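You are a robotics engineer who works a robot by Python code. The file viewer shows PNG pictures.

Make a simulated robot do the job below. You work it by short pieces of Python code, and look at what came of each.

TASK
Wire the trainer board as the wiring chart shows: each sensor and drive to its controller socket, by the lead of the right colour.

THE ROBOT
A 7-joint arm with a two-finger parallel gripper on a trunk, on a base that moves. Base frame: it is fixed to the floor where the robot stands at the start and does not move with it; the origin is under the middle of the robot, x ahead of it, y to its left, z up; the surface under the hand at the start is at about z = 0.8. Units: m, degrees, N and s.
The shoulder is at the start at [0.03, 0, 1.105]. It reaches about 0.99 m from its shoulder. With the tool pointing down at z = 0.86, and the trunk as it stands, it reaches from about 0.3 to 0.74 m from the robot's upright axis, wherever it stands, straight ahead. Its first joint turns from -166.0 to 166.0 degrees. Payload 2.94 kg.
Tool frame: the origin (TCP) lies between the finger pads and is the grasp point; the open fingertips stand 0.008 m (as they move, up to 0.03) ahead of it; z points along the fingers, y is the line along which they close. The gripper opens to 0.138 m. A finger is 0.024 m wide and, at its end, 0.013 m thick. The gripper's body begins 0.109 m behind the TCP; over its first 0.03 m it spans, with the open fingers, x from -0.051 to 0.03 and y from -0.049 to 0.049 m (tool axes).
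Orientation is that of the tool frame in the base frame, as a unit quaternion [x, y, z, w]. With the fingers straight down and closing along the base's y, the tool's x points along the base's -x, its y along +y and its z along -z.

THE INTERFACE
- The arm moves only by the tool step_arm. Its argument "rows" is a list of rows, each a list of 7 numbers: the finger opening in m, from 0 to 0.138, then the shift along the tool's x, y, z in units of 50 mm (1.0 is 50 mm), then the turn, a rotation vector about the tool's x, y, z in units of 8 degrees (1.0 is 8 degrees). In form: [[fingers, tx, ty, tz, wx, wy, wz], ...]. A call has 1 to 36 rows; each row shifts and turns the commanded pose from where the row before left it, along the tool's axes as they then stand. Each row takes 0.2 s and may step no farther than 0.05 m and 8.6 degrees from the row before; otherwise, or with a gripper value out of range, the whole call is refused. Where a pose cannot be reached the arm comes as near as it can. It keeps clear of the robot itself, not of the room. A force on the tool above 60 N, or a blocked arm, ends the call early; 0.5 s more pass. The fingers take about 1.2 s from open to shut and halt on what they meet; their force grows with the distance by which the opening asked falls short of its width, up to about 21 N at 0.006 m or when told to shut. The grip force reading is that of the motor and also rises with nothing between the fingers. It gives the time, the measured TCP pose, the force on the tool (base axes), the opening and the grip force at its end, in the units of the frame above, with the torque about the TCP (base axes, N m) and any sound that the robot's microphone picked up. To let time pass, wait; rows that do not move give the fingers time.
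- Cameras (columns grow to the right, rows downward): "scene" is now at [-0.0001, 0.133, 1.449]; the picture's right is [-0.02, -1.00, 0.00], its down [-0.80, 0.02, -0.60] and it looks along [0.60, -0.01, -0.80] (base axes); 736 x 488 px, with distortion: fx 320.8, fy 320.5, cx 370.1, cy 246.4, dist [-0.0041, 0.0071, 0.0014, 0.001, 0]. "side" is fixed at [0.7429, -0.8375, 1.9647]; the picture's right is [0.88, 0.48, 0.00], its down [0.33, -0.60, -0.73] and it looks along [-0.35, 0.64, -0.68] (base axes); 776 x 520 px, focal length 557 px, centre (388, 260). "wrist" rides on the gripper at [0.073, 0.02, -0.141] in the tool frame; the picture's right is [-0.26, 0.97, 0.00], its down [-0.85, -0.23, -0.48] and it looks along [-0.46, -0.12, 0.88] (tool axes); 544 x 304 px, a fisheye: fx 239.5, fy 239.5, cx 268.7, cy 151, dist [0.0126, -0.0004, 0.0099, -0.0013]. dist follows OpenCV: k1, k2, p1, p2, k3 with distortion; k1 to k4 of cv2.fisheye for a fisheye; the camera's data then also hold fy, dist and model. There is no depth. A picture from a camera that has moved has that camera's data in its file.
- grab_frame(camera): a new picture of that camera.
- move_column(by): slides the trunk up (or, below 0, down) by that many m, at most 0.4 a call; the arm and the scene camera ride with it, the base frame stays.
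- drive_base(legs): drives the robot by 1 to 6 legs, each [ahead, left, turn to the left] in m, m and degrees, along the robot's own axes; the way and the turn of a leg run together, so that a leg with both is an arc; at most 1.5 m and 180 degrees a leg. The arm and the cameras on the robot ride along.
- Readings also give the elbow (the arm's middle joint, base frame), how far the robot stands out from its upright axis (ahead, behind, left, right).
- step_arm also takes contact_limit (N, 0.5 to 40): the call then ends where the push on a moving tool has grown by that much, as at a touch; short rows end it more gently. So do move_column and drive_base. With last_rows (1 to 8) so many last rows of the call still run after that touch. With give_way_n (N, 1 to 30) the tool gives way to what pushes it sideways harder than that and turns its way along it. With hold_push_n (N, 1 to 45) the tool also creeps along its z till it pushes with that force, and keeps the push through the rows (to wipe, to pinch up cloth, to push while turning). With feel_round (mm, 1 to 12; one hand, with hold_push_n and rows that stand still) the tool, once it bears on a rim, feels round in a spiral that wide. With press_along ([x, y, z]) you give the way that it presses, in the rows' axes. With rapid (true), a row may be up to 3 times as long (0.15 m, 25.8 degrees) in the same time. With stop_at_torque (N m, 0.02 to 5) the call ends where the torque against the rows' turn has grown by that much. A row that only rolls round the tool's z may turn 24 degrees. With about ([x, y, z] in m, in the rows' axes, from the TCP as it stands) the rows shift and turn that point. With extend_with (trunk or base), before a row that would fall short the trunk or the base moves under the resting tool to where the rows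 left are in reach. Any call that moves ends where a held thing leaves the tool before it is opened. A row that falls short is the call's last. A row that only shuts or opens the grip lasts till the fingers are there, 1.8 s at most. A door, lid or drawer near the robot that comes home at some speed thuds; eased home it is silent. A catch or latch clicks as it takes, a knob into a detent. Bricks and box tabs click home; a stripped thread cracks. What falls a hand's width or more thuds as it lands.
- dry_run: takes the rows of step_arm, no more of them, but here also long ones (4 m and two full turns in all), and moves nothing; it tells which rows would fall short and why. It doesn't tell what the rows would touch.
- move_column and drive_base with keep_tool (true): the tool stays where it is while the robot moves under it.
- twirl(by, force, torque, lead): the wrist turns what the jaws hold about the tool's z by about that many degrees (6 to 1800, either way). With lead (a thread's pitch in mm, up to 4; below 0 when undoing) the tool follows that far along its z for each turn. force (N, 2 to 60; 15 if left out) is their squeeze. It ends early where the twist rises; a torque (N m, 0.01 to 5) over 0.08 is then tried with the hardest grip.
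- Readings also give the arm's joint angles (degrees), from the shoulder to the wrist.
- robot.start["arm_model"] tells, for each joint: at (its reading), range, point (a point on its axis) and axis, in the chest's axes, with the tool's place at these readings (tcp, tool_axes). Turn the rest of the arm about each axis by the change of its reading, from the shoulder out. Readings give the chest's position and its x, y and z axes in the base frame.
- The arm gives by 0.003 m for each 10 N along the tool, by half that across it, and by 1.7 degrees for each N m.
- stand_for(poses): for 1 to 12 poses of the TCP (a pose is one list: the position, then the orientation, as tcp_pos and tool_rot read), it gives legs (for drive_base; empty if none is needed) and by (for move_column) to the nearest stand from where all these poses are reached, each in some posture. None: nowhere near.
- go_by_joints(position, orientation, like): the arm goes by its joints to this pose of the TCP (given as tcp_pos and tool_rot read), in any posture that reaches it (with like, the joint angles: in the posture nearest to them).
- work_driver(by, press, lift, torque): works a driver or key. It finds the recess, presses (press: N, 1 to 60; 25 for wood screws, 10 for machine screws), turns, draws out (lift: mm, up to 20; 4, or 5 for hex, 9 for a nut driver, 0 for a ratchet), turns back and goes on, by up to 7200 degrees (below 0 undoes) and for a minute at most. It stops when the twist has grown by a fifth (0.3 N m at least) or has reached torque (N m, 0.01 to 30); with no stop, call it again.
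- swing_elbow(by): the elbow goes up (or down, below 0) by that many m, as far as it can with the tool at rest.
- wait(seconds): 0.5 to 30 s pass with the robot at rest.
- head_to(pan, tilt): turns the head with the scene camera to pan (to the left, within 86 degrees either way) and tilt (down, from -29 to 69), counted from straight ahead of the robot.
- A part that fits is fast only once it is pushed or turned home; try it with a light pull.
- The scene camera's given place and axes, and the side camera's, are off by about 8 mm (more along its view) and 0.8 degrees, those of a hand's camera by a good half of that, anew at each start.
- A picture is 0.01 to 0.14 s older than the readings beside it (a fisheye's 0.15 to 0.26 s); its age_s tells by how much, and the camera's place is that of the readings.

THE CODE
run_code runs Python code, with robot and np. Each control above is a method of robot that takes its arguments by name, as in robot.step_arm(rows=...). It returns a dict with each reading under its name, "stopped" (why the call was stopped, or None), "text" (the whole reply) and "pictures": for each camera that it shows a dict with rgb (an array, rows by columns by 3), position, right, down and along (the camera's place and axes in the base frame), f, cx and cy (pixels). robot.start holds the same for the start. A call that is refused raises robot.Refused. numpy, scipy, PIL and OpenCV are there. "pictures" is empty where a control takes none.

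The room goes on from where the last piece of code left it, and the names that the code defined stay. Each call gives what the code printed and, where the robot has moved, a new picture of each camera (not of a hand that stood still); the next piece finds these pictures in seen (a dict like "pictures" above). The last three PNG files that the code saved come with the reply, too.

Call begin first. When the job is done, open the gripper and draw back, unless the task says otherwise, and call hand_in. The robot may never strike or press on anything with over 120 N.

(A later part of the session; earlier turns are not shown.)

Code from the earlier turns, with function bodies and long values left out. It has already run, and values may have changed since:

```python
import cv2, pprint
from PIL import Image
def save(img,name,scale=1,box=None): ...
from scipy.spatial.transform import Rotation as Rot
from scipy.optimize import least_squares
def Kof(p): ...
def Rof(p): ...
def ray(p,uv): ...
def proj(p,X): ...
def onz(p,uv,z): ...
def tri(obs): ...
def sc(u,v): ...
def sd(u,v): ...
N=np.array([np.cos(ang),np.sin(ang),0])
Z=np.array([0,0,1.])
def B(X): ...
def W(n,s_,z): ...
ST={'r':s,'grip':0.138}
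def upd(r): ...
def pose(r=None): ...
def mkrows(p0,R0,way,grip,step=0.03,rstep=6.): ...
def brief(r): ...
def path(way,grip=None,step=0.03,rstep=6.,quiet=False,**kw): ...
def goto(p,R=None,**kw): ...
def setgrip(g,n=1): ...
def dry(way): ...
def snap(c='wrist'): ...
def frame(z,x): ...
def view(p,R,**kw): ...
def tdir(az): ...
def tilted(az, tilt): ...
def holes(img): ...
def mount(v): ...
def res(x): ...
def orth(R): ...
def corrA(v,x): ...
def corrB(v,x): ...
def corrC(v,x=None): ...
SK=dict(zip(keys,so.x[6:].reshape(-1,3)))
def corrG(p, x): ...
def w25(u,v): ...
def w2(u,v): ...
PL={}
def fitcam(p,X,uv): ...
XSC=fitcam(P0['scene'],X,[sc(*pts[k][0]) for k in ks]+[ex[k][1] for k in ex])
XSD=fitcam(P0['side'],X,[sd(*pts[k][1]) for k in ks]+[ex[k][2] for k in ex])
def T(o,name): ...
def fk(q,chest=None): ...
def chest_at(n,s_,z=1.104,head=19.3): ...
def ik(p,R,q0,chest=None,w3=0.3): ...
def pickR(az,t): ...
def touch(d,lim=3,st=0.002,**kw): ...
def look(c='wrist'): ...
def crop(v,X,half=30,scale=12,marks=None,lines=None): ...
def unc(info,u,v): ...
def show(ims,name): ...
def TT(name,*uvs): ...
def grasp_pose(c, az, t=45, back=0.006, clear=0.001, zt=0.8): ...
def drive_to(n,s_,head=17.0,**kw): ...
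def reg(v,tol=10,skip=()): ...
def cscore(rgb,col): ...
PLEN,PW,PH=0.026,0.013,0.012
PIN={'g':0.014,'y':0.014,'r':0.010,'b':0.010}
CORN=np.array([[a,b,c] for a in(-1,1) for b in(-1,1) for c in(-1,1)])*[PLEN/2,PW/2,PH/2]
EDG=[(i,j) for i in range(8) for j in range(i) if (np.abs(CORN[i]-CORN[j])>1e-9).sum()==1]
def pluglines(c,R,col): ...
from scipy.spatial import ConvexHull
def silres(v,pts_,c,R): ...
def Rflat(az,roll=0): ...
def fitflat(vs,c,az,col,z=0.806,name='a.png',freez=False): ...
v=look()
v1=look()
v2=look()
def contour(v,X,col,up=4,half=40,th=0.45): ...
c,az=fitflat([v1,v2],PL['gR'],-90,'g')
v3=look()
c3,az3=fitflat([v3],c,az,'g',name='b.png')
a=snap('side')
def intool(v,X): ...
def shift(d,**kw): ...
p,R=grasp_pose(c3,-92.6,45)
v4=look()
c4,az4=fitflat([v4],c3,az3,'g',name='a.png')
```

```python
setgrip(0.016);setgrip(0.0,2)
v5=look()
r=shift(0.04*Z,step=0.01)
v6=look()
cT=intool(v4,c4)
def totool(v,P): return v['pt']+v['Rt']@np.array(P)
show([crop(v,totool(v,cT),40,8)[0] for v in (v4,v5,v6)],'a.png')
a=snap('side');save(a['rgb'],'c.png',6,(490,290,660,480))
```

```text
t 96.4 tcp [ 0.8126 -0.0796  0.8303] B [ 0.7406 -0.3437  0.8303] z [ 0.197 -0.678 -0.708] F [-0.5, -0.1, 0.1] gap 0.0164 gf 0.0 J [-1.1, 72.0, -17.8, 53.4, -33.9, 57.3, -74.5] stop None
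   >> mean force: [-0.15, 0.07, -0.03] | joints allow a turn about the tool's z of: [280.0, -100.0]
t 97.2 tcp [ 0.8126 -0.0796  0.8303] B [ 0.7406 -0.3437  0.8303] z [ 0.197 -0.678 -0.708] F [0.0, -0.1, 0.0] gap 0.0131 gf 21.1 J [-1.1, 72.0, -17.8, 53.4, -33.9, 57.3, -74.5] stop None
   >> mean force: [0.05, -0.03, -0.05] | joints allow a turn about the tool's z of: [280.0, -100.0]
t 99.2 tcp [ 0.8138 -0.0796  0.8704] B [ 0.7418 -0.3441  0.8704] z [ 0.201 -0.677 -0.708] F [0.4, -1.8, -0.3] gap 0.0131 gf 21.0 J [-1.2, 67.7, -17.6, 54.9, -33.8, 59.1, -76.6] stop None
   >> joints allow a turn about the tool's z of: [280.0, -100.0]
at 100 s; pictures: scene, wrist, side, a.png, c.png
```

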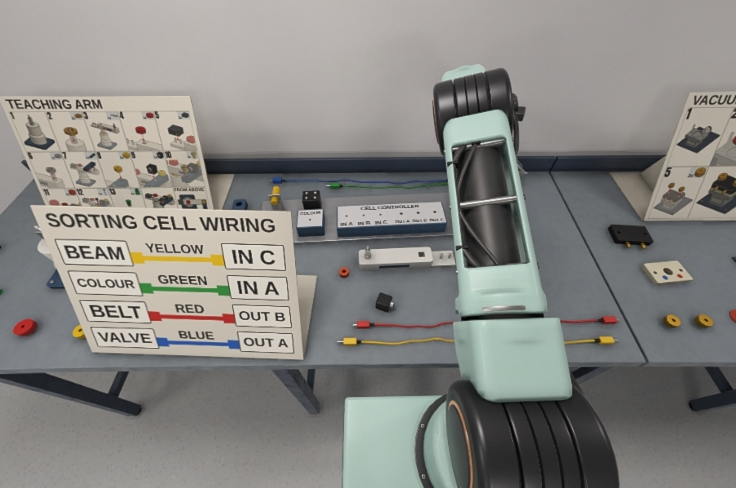

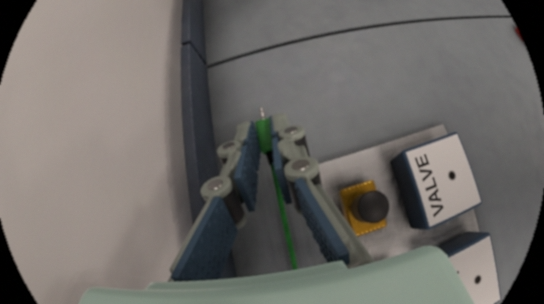

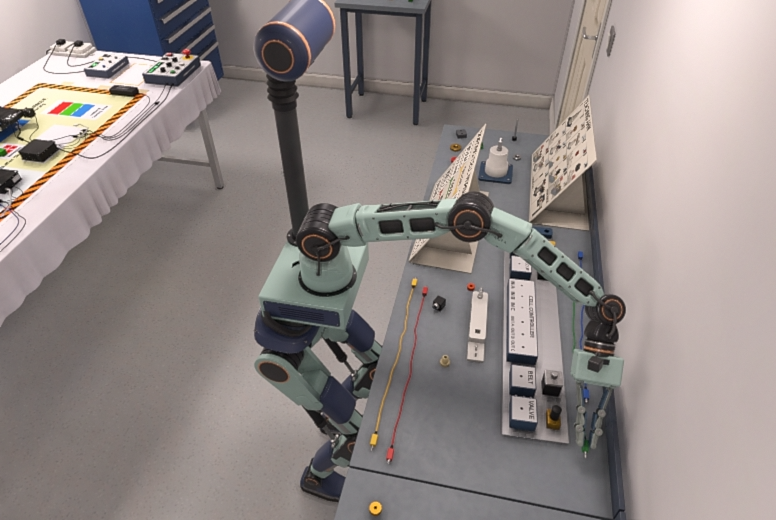

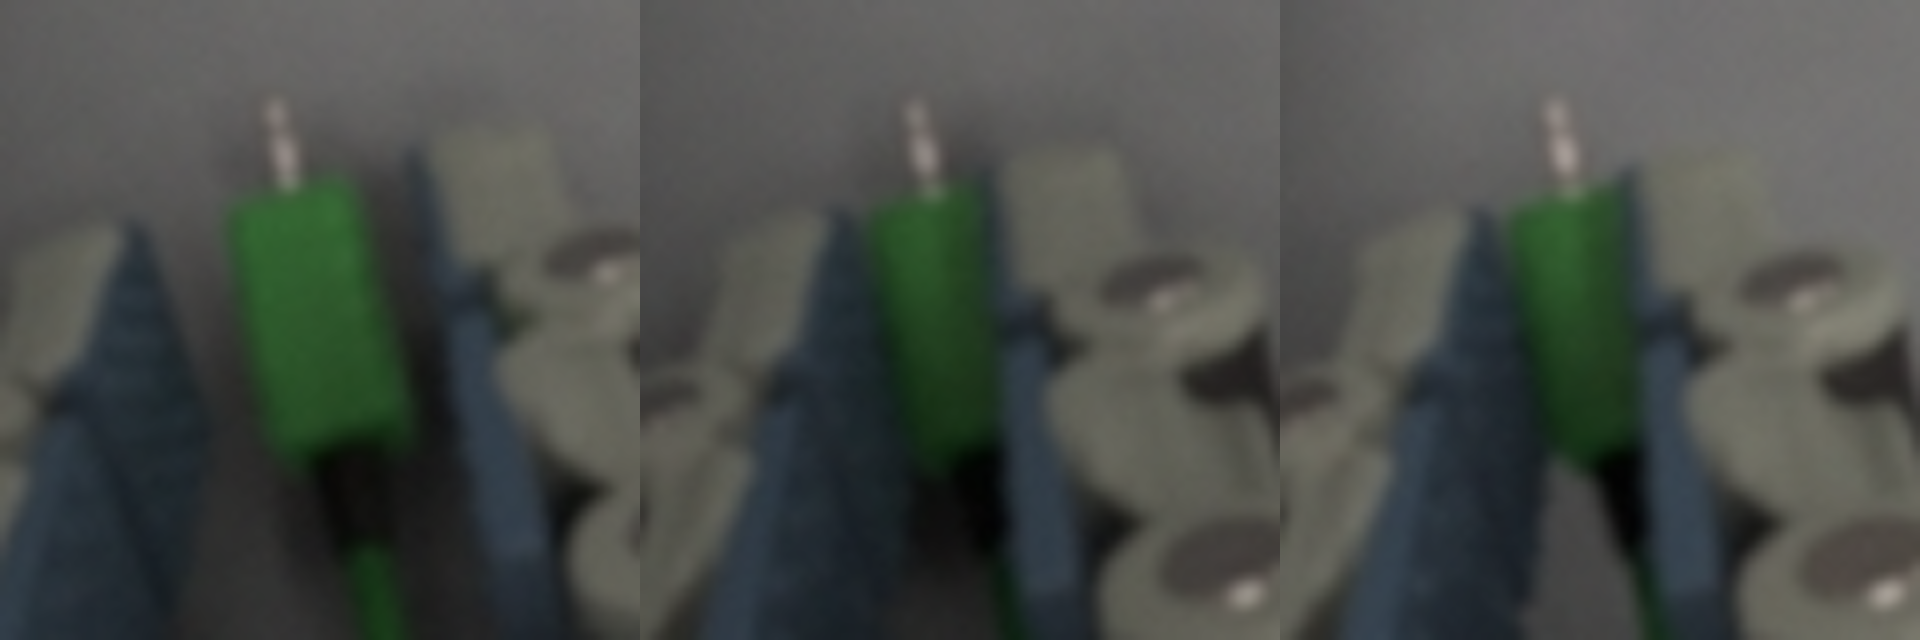

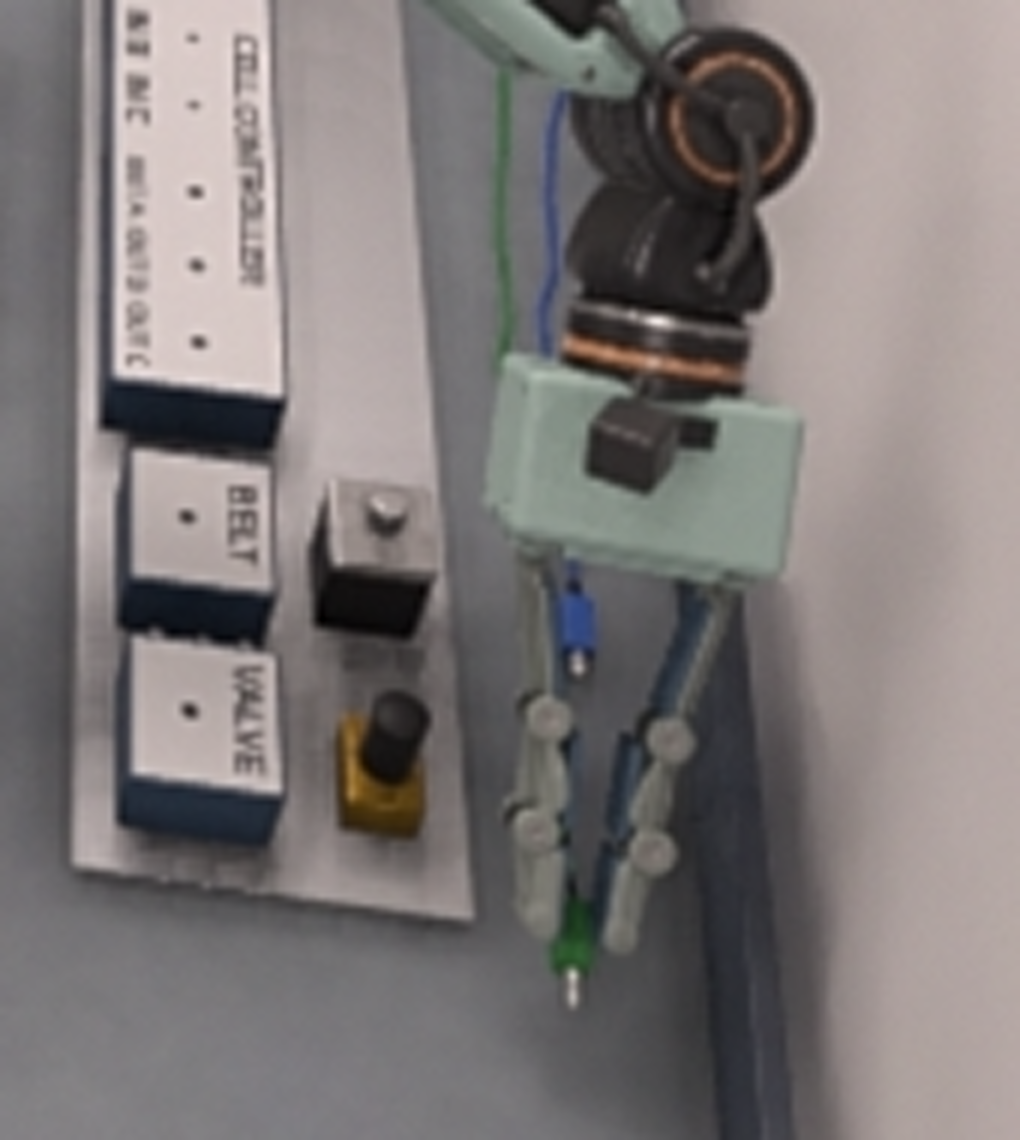

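```python
AX=np.array([np.sin(np.radians(45)),0,np.cos(np.radians(45))])
def tip_from_px(v,uv,c_tool,ax):
    # point on the plug's axis nearest to the ray through the pin tip's pixel
    o=intool(v,v['position']);d=v['Rt'].T@ray(v,uv)
    t=np.linalg.lstsq(np.c_[d,-ax],c_tool-o,rcond=None)[0]
    return o+d*t[0],t[1]
_,inf=crop(v6,totool(v6,cT),40,8)
TIP,l=tip_from_px(v6,unc(inf,1552-1280,97),cT+[-0.0004,0,0.0004],AX);print(TIP,l,unc(inf,1552-1280,97))
def tp(X,R): return (np.array(X)-R@TIP,R)
r=path([tp(W(0.73,-0.34,0.93),pickR(-92,45)),tp(W(0.71,-0.24,1.0),pickR(-92,20)),tp(W(0.68,-0.12,1.02),tilted(85,10))],step=0.015,rstep=3);print(B(r['elbow']))
a=snap('side');save(a['rgb'],'c.png',4,(430,160,680,480))
```

```text
[ 0.0142 -0.0003  0.0481] 0.026119545777381875 (260.5625, 106.6875)
t 105.5 tcp [0.6767 0.1165 1.0696] B [ 0.6772 -0.1137  1.0696] z [-0.041  0.165 -0.985] F [0.5, -0.4, 0.5] gap 0.0131 gf 21.2 J [12.5, 35.6, 6.3, 66.9, 6.3, 78.5, -96.0] stop None
   >> joints allow a turn about the tool's z of: [290.0, -100.0]
[ 0.3274 -0.105   1.3802]
at 106 s; pictures: scene, wrist, side, c.png
```

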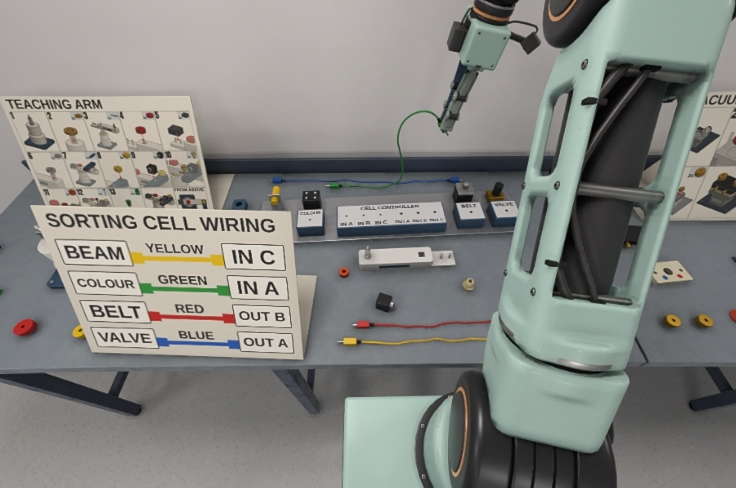

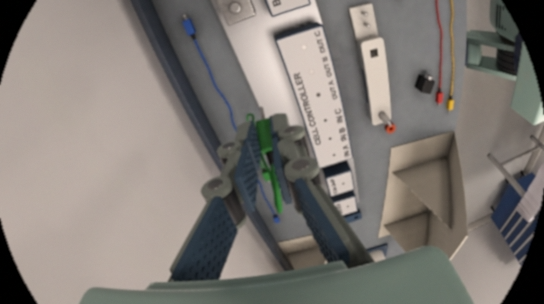

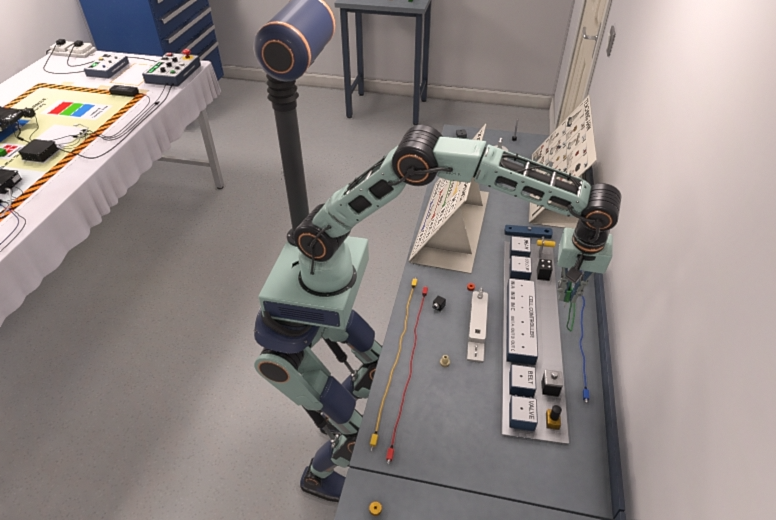

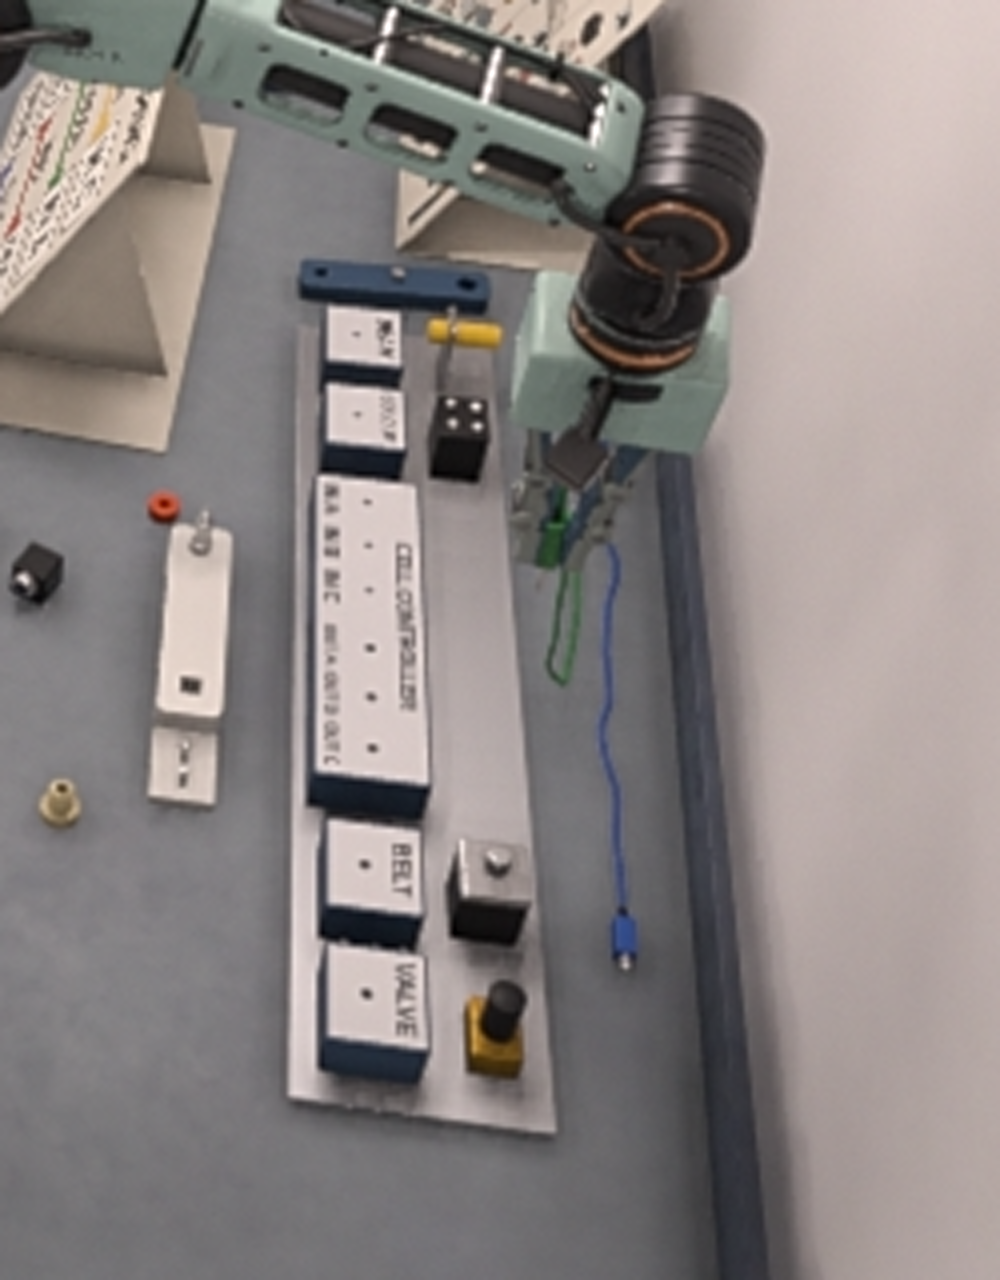

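```python
def plug_in_world(v):
    Rp=v['Rt']@np.c_[AX,[0,1,0],np.cross(AX,[0,1,0])];tip=totool(v,TIP)
    return tip,Rp
def check(col,name='a.png',sides=True):
    v=look();tip,Rp=plug_in_world(v);c=tip-Rp[:,0]*(PLEN/2+PIN[col]-0.0005);L=pluglines(c,Rp,col)
    print('tip',B(tip),'axis',B(Rp[:,0]))
    a=corrG(snap('scene'),XSC);b=corrG(snap('side'),XSD)
    top=[crop(v,tip,30,10)[0],crop(a,c,20,15)[0],crop(b,c,20,15)[0]]
    bot=[crop(v,tip,30,10,lines=L)[0],crop(a,c,20,15,lines=L)[0],crop(b,c,20,15,lines=L)[0]]
    Image.fromarray(np.vstack([np.hstack(top),np.hstack(bot)])).save(name)
    return v,a,b
r=path([tp(W(0.64,-0.10,1.0),tilted(70,45))],step=0.015,rstep=3);print(B(r['elbow']))
v,a,b=check('g')
```

```text
t 108.5 tcp [0.6375 0.093  1.0425] B [ 0.6324 -0.1229  1.0425] z [ 0.011  0.709 -0.705] F [-1.3, 0.3, -0.1] gap 0.0131 gf 20.8 J [37.1, 32.6, 15.1, 90.5, 39.9, 69.0, -114.8] stop None
   >> joints allow a turn about the tool's z of: [300.0, -130.0]
[ 0.2753 -0.1833  1.3897]
tip [ 0.6412 -0.1002  0.999 ] axis [ 0.0012 -0.0017 -1.    ]
at 109 s; pictures: scene, wrist, side, a.png
```

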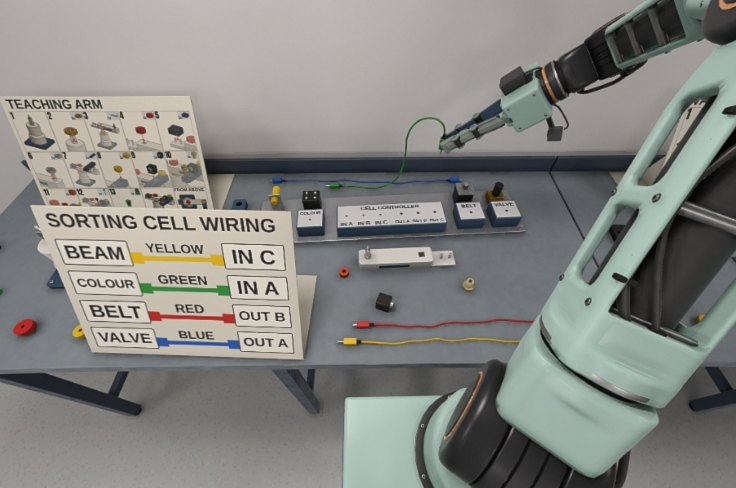

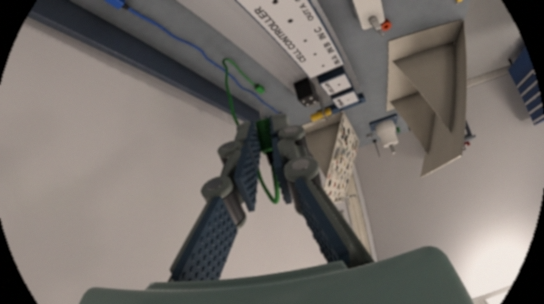

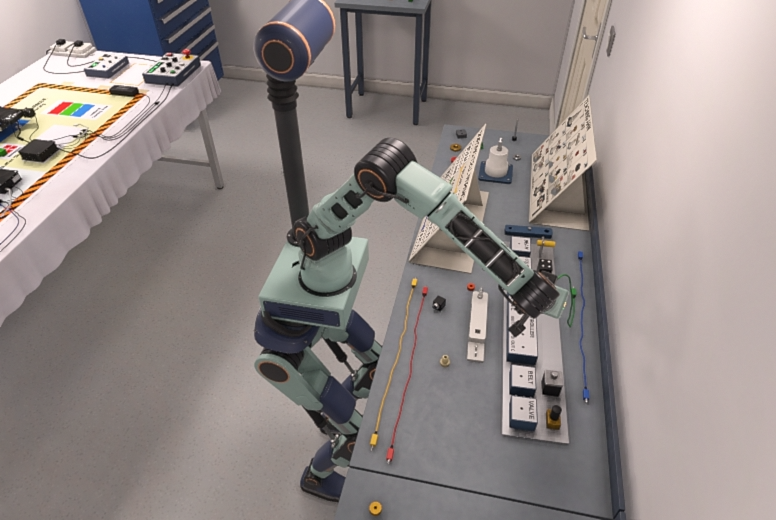

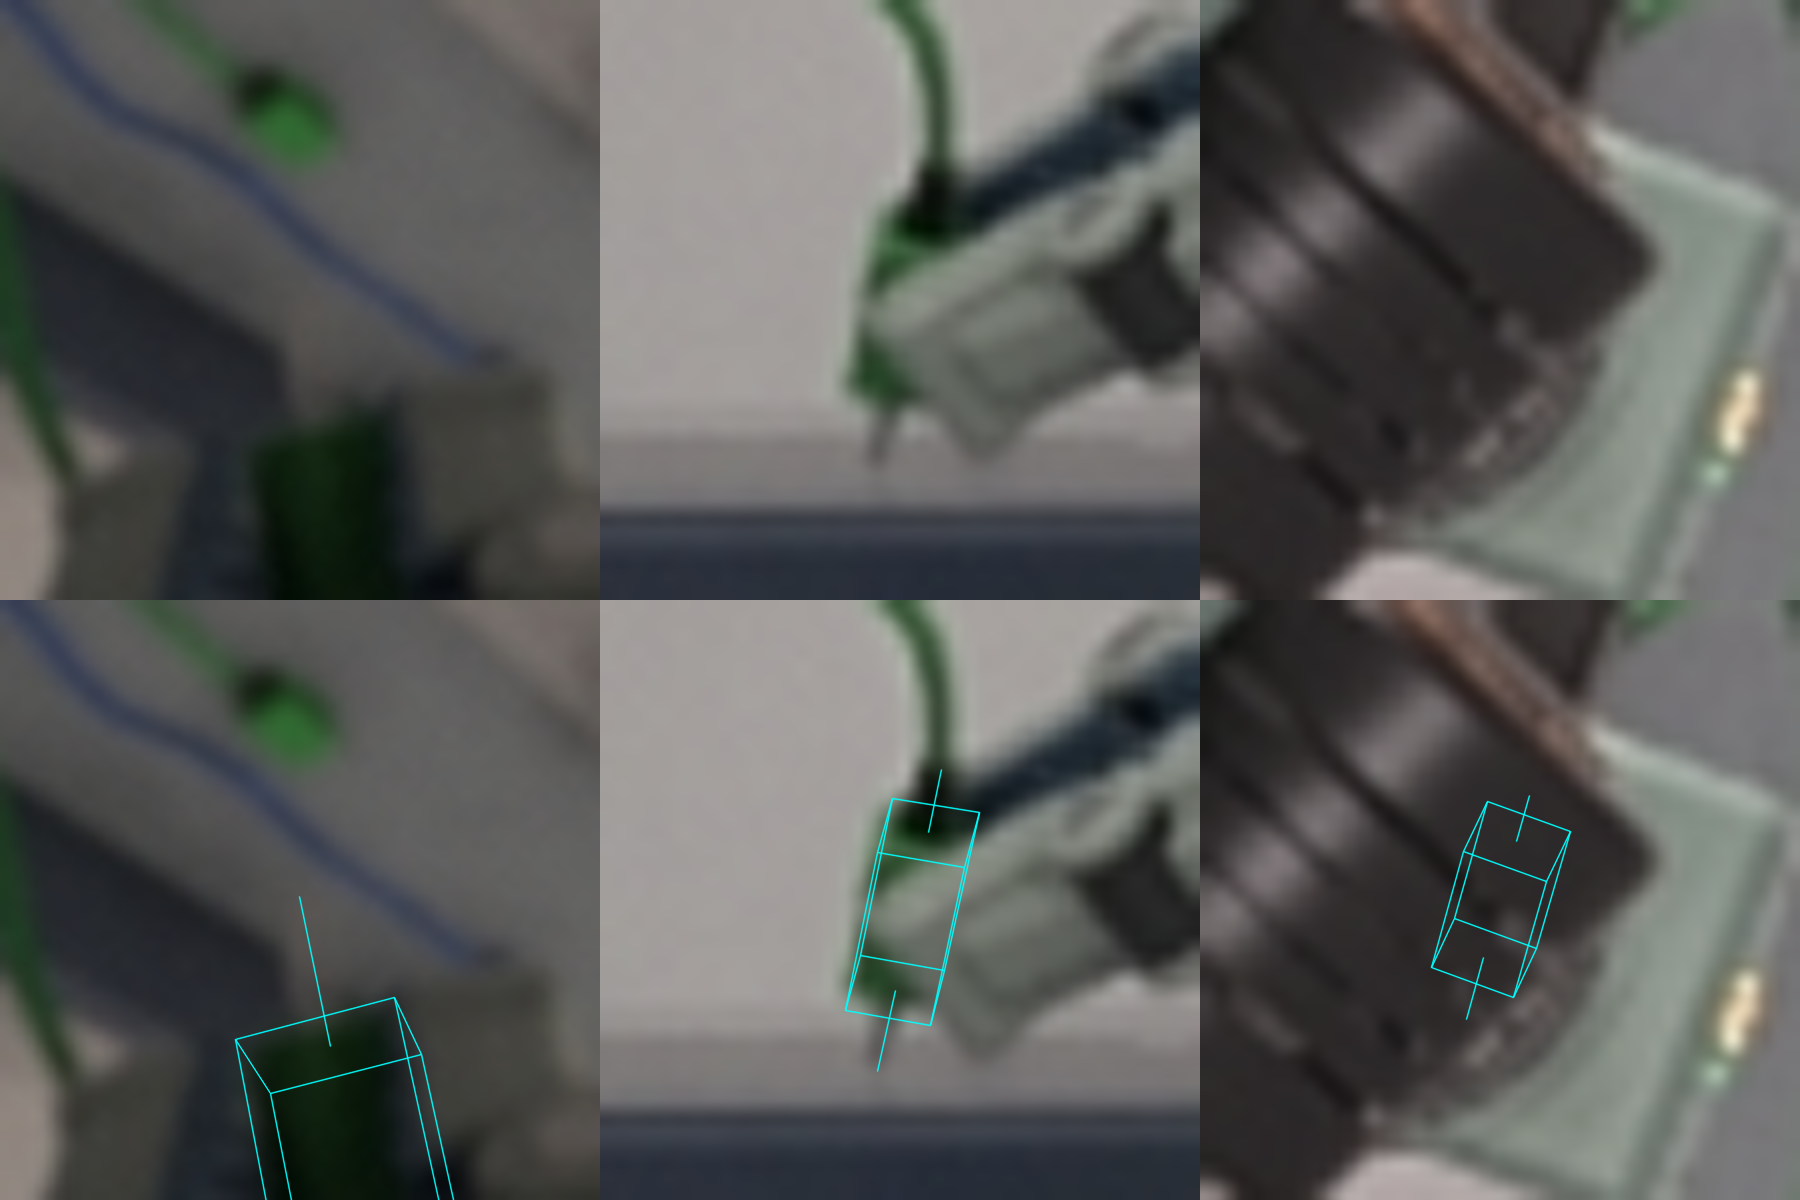

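```python
OFF=W(0.0012,0.0006,0)   # socket offset seen since the base moved
X=SK['INA']+OFF
r=path([tp(W(0.62,-0.07,0.92),tilted(45,45)),tp(W(0.612,0.05,0.90),tilted(35,45)),tp(X+0.018*Z,tilted(35,45))],step=0.012,rstep=3);print(B(r['elbow']))
v,a,b=check('g');reg(v)
save(a['rgb'],'c.png',4,(250,100,520,280))
```

```text
t 114.9 tcp [0.525  0.2904 0.9089] B [0.5915 0.1006 0.9089] z [ 0.414  0.575 -0.706] F [-0.3, -0.2, -0.1] gap 0.0131 gf 21.0 J [2.8, 25.7, 12.8, 134.4, 140.9, 24.9, -168.1] stop None
   >> joints allow a turn about the tool's z of: [360.0, -100.0]
[ 0.2863 -0.059   1.415 ]
tip [0.6113 0.1138 0.8643] axis [-0.0014  0.0014 -1.    ]
COLOUR px [-0.  -0.6] area 13.0 mm [-1.  -0.9  0. ]
INA px [-0.2 -0.9] area 26.0 mm [-1.3 -0.6  0. ]
INB px [ 0.2 -0.6] area 28.0 mm [-0.9  0.   0. ]
INC px [ 0.2 -0.7] area 30.0 mm [-0.9  0.1  0. ]
OUTA px [ 0.4 -0.7] area 48.0 mm [-0.9  0.6  0. ]
OUTB px [ 0.5 -0.7] area 44.0 mm [-0.9  0.9  0. ]
BEAM px [ 0.3 -0.7] area 5.0 mm [-1.6 -1.4  0. ]
at 115 s; pictures: scene, wrist, side, a.png, c.png
```

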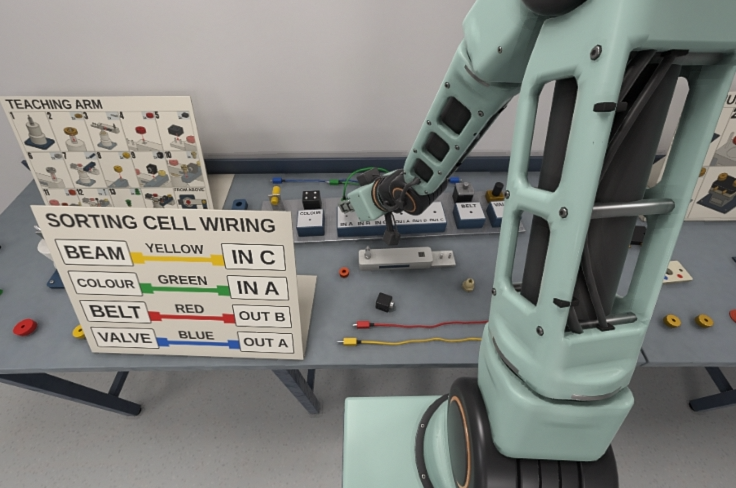

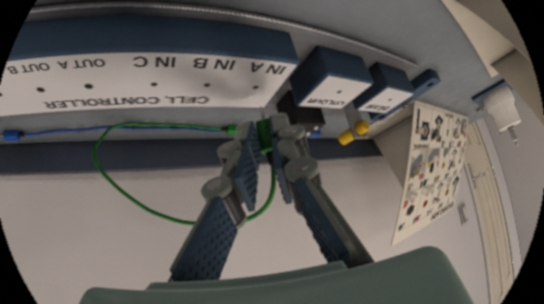

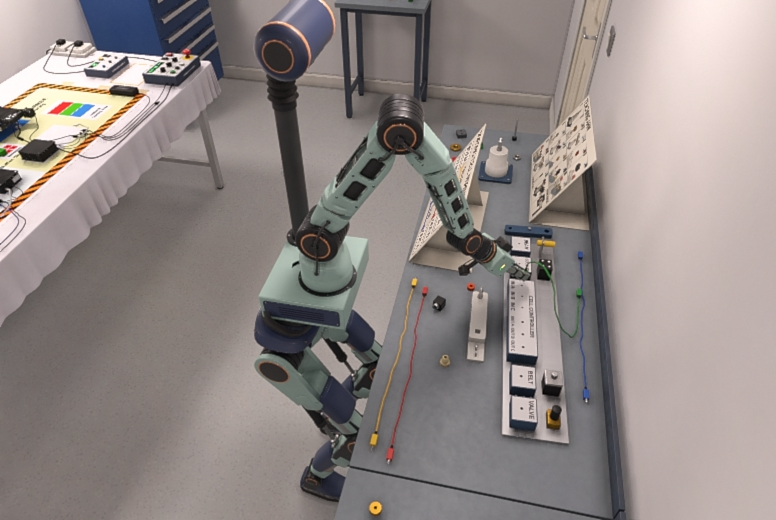

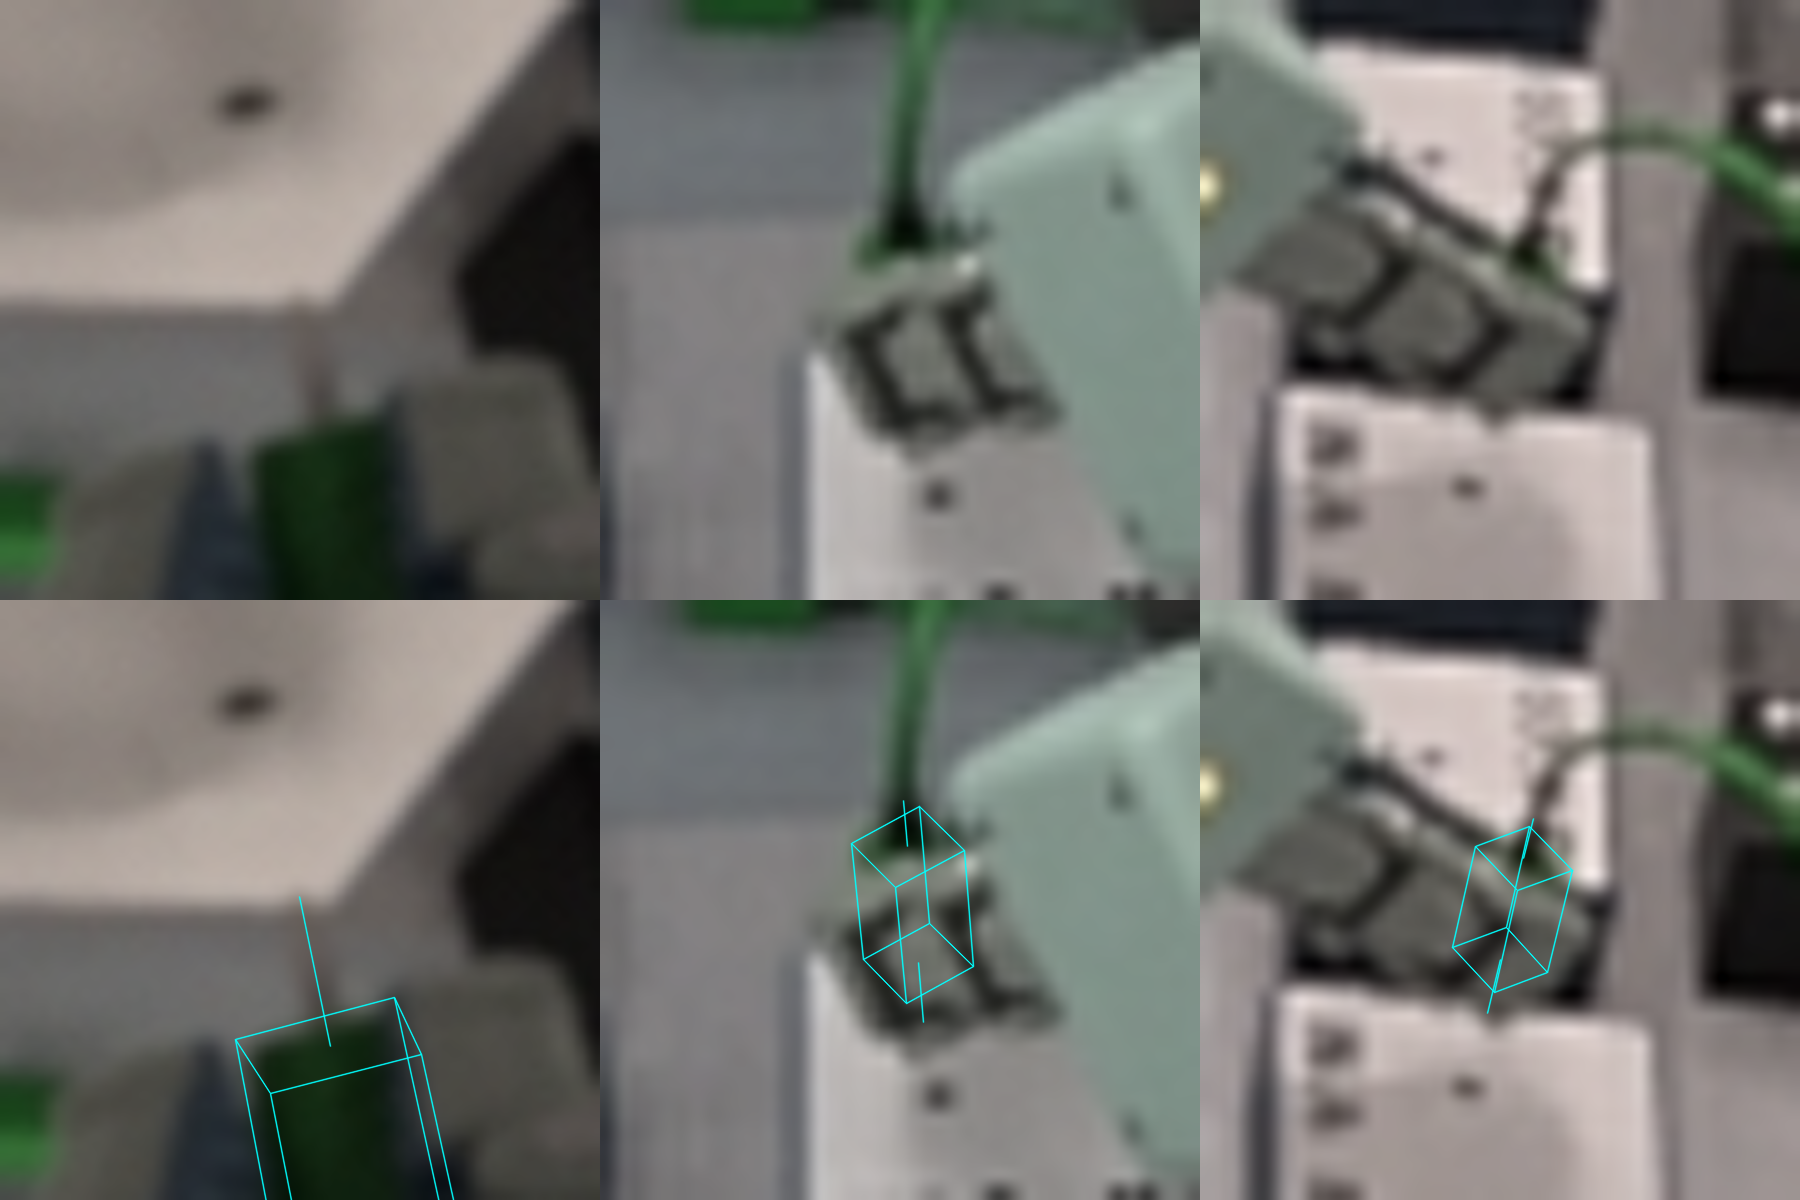

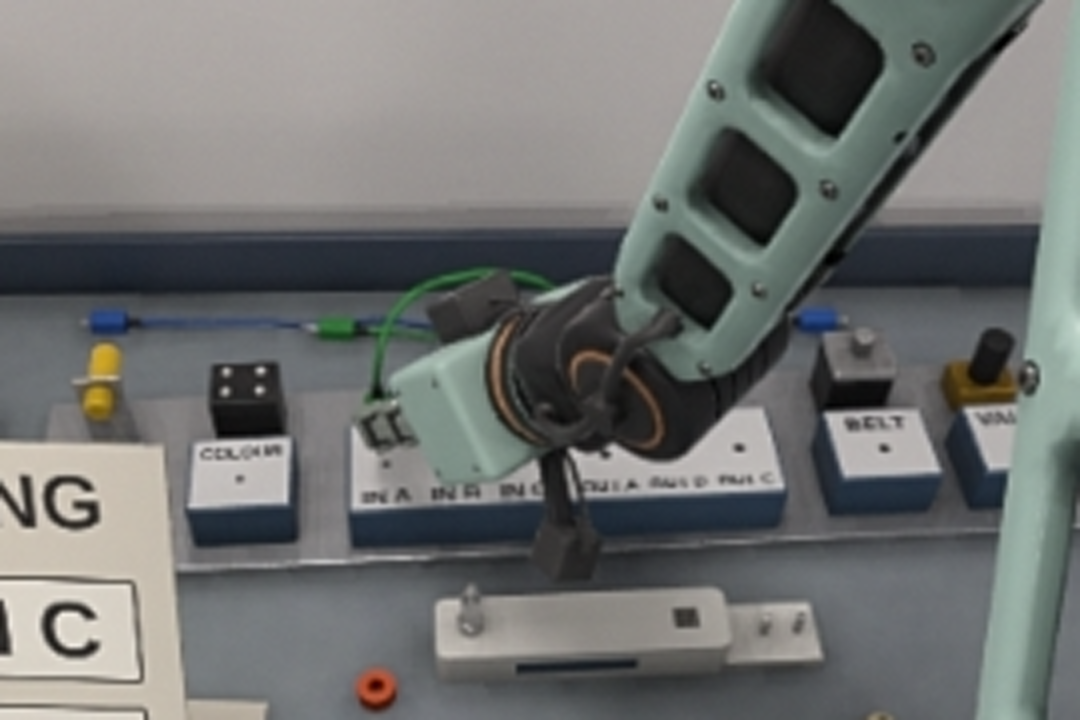

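```python
def locate(v,key,skip=(),tol=8,verbose=True):
    H=holes(v['rgb']);ob={}
    for k,X in SK.items():
        if len(H)==0 or k in skip: continue
        uv=proj(v,X);dd=np.linalg.norm(H[:,:2]-uv,axis=1);j=dd.argmin()
        if dd[j]<tol and H[j,2]>=6: ob[k]=H[j,:2]
    X0=SK[key]
    def f(x):
        Rr=Rot.from_rotvec(x[3:]).as_matrix()
        return np.concatenate([(proj(v,X0+x[:3]+Rr@(SK[k]-X0))-uv)/(0.1 if k==key else 0.25) for k,uv in ob.items()]+[x[:3]/0.0012,x[3:]/0.002])
    so=least_squares(f,np.zeros(6),loss='soft_l1',x_scale=1e-3)
    X=X0+so.x[:3];tip=totool(v,TIP);d=X-tip
    if verbose: print('seen',list(ob),'off',(B(so.x[:3])*1000).round(1),'socket-tip mm',(B(d)*1000).round(1),'res %.2f'%so.fun[:-6].std())
    return X,d
def nudge(d,R=None,**kw):
    # shift relative to the commanded pose
    p,R0=pose()
    return goto(p+d,R0,**kw)
X,d=locate(v,'INA')
r=nudge(d+0.004*Z,step=0.005)
v=look();X,d=locate(v,'INA');tip=totool(v,TIP)
show([crop(v,tip,20,16)[0],crop(v,tip,20,16,marks=[tip,X,tip+d[2]*Z])[0]],'a.png')
```

```text
seen ['COLOUR', 'INA', 'INB', 'INC', 'OUTA', 'OUTB'] off [ 0.1  0.1 -0.9] socket-tip mm [ -0.5  -1.5 -19.5] res 0.49
t 116.5 tcp [0.5246 0.2897 0.8919] B [0.5909 0.1    0.8919] z [ 0.412  0.576 -0.706] F [-0.2, 0.3, -0.1] gap 0.0131 gf 21.2 J [-5.7, 28.0, 3.4, 134.3, 139.7, 29.4, -165.4] stop None
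   >> joints allow a turn about the tool's z of: [360.0, -100.0]
seen ['COLOUR', 'INB', 'INC', 'OUTA', 'OUTB'] off [-1.3 -0.1 -1.1] socket-tip mm [-0.8 -1.  -3.1] res 0.31
at 117 s; pictures: scene, wrist, side, a.png
```

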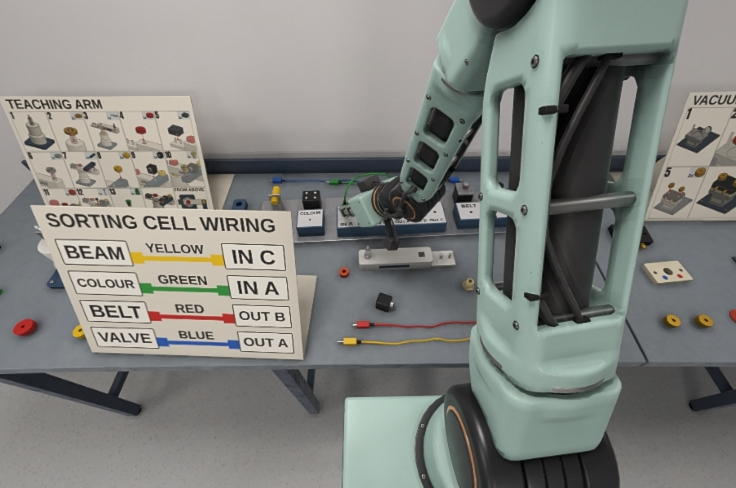

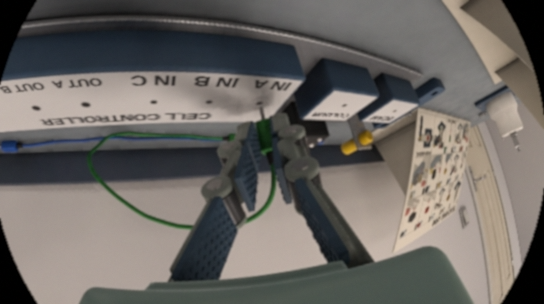

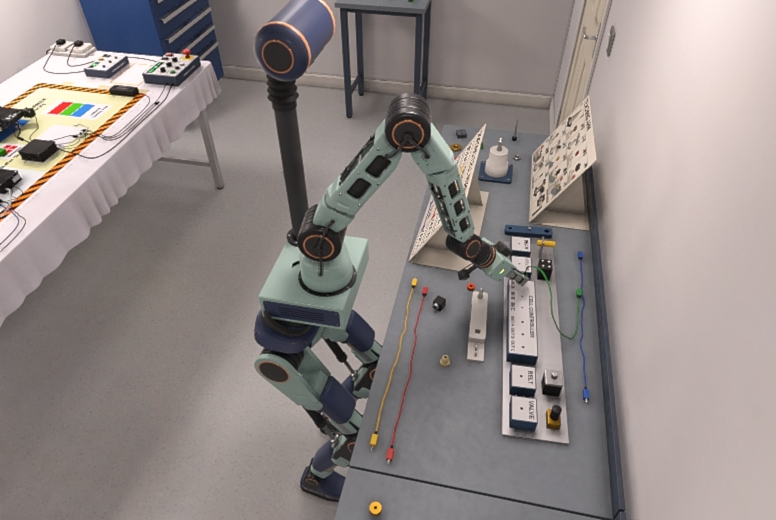

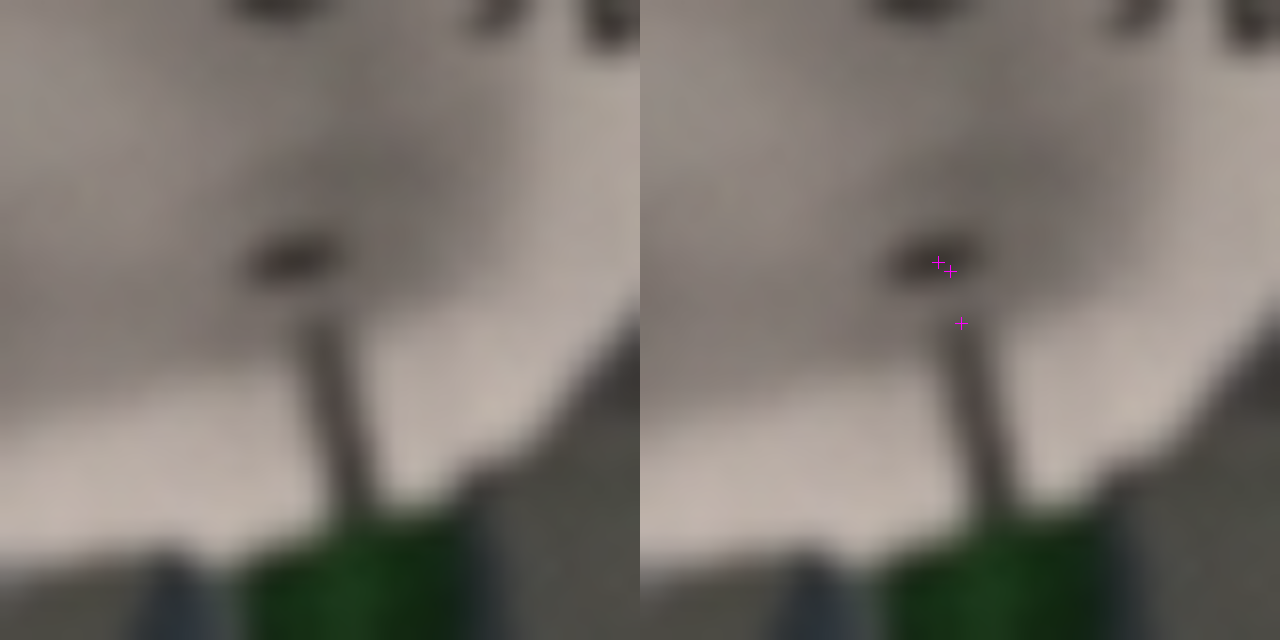

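```python
def holeat(v,X,rad=5):
    uv=proj(v,X)
    if not(10<uv[0]<534 and 10<uv[1]<294): return None
    g=cv2.cvtColor(v['rgb'],cv2.COLOR_RGB2GRAY).astype(np.float32)
    cl=cv2.morphologyEx(g,cv2.MORPH_CLOSE,cv2.getStructuringElement(cv2.MORPH_ELLIPSE,(13,13)))
    d=cv2.GaussianBlur((cl-g)/np.maximum(cl,1),(0,0),0.6)
    yy,xx=np.mgrid[:g.shape[0],:g.shape[1]];m=(xx-uv[0])**2+(yy-uv[1])**2<rad**2
    j=np.unravel_index(np.argmax(d*m),d.shape);pk=d[j]
    if pk<0.15 or cl[j]<70: return None
    n,lab=cv2.connectedComponents((d>0.5*pk).astype(np.uint8));mm=lab==lab[j]
    if mm.sum()>110 or np.ptp(xx[mm])>14 or np.ptp(yy[mm])>11: return None
    w=(d-0.45*pk)*mm
    return np.array([(w*xx).sum()/w.sum(),(w*yy).sum()/w.sum()])
def locate(v,key,skip=(),verbose=True):
    ob={}
    for k,X in SK.items():
        if k in skip or np.linalg.norm(X-v['position'])>0.33: continue
        h=holeat(v,X)
        if h is not None: ob[k]=h
    X0=SK[key]
    def f(x):
        Rr=Rot.from_rotvec(x[3:]).as_matrix()
        return np.concatenate([(proj(v,X0+x[:3]+Rr@(SK[k]-X0))-uv)/(0.1 if k==key else 0.25) for k,uv in ob.items()]+[x[:3]/0.0012,x[3:]/0.002])
    so=least_squares(f,np.zeros(6),loss='soft_l1',x_scale=1e-3)
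    X=X0+so.x[:3];tip=totool(v,TIP);d=X-tip
    if verbose: print('seen',list(ob),'off',(B(so.x[:3])*1000).round(1),'socket-tip mm',(B(d)*1000).round(1),'res %.2f'%so.fun[:-6].std())
    return X,d
def near(key,name='a.png',skip=()):
    v=look();X,d=locate(v,key,skip);tip=totool(v,TIP);print('mean F',ST['r'].get('mean force'))
    show([crop(v,tip,24,14)[0],crop(v,tip,24,14,marks=[tip,X,tip+d[2]*Z])[0]],name)
    return v,X,d
X,d=locate(v,'INA')
nudge(d*[1,1,0])
v,X,d=near('INA')
r=touch(0.008,4,0.001)
v,X,d=near('INA','b.png',skip=('INA',))
```

```text
seen ['COLOUR', 'INA', 'INB', 'INC', 'OUTA', 'OUTB', 'BEAM'] off [-1.4 -0.2 -1.1] socket-tip mm [-1.  -1.  -3.1] res 0.47
t 117.5 tcp [0.524  0.289  0.8927] B [0.5901 0.0996 0.8927] z [ 0.413  0.572 -0.708] F [0.2, 0.5, -0.4] gap 0.0131 gf 21.1 J [-7.1, 27.9, 1.7, 134.5, 138.9, 30.0, -164.4] stop None
   >> joints allow a turn about the tool's z of: [360.0, -100.0]
seen ['COLOUR', 'INA', 'INB', 'INC', 'OUTA', 'OUTB', 'BEAM'] off [ 0.   1.2 -0.3] socket-tip mm [ 0.3 -0.1 -4.1] res 0.48
mean F [0.28, 0.01, -0.19]
t 119.9 tcp [0.5263 0.2878 0.8866] B [0.5918 0.0977 0.8866] z [ 0.413  0.576 -0.705] F [-0.6, 0.0, 1.1] gap 0.0131 gf 20.9 J [-17.2, 29.2, -9.6, 134.5, 135.9, 34.5, -158.7] stop None
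   >> joints allow a turn about the tool's z of: [360.0, -90.0]
seen ['COLOUR', 'INB', 'INC', 'OUTA', 'OUTB', 'BEAM'] off [ 0.6  0.2 -0.2] socket-tip mm [0.2 0.1 2.8] res 0.39
mean F [0.21, 1.72, 1.32]
at 120 s; pictures: scene, wrist, side, a.png, b.png
```

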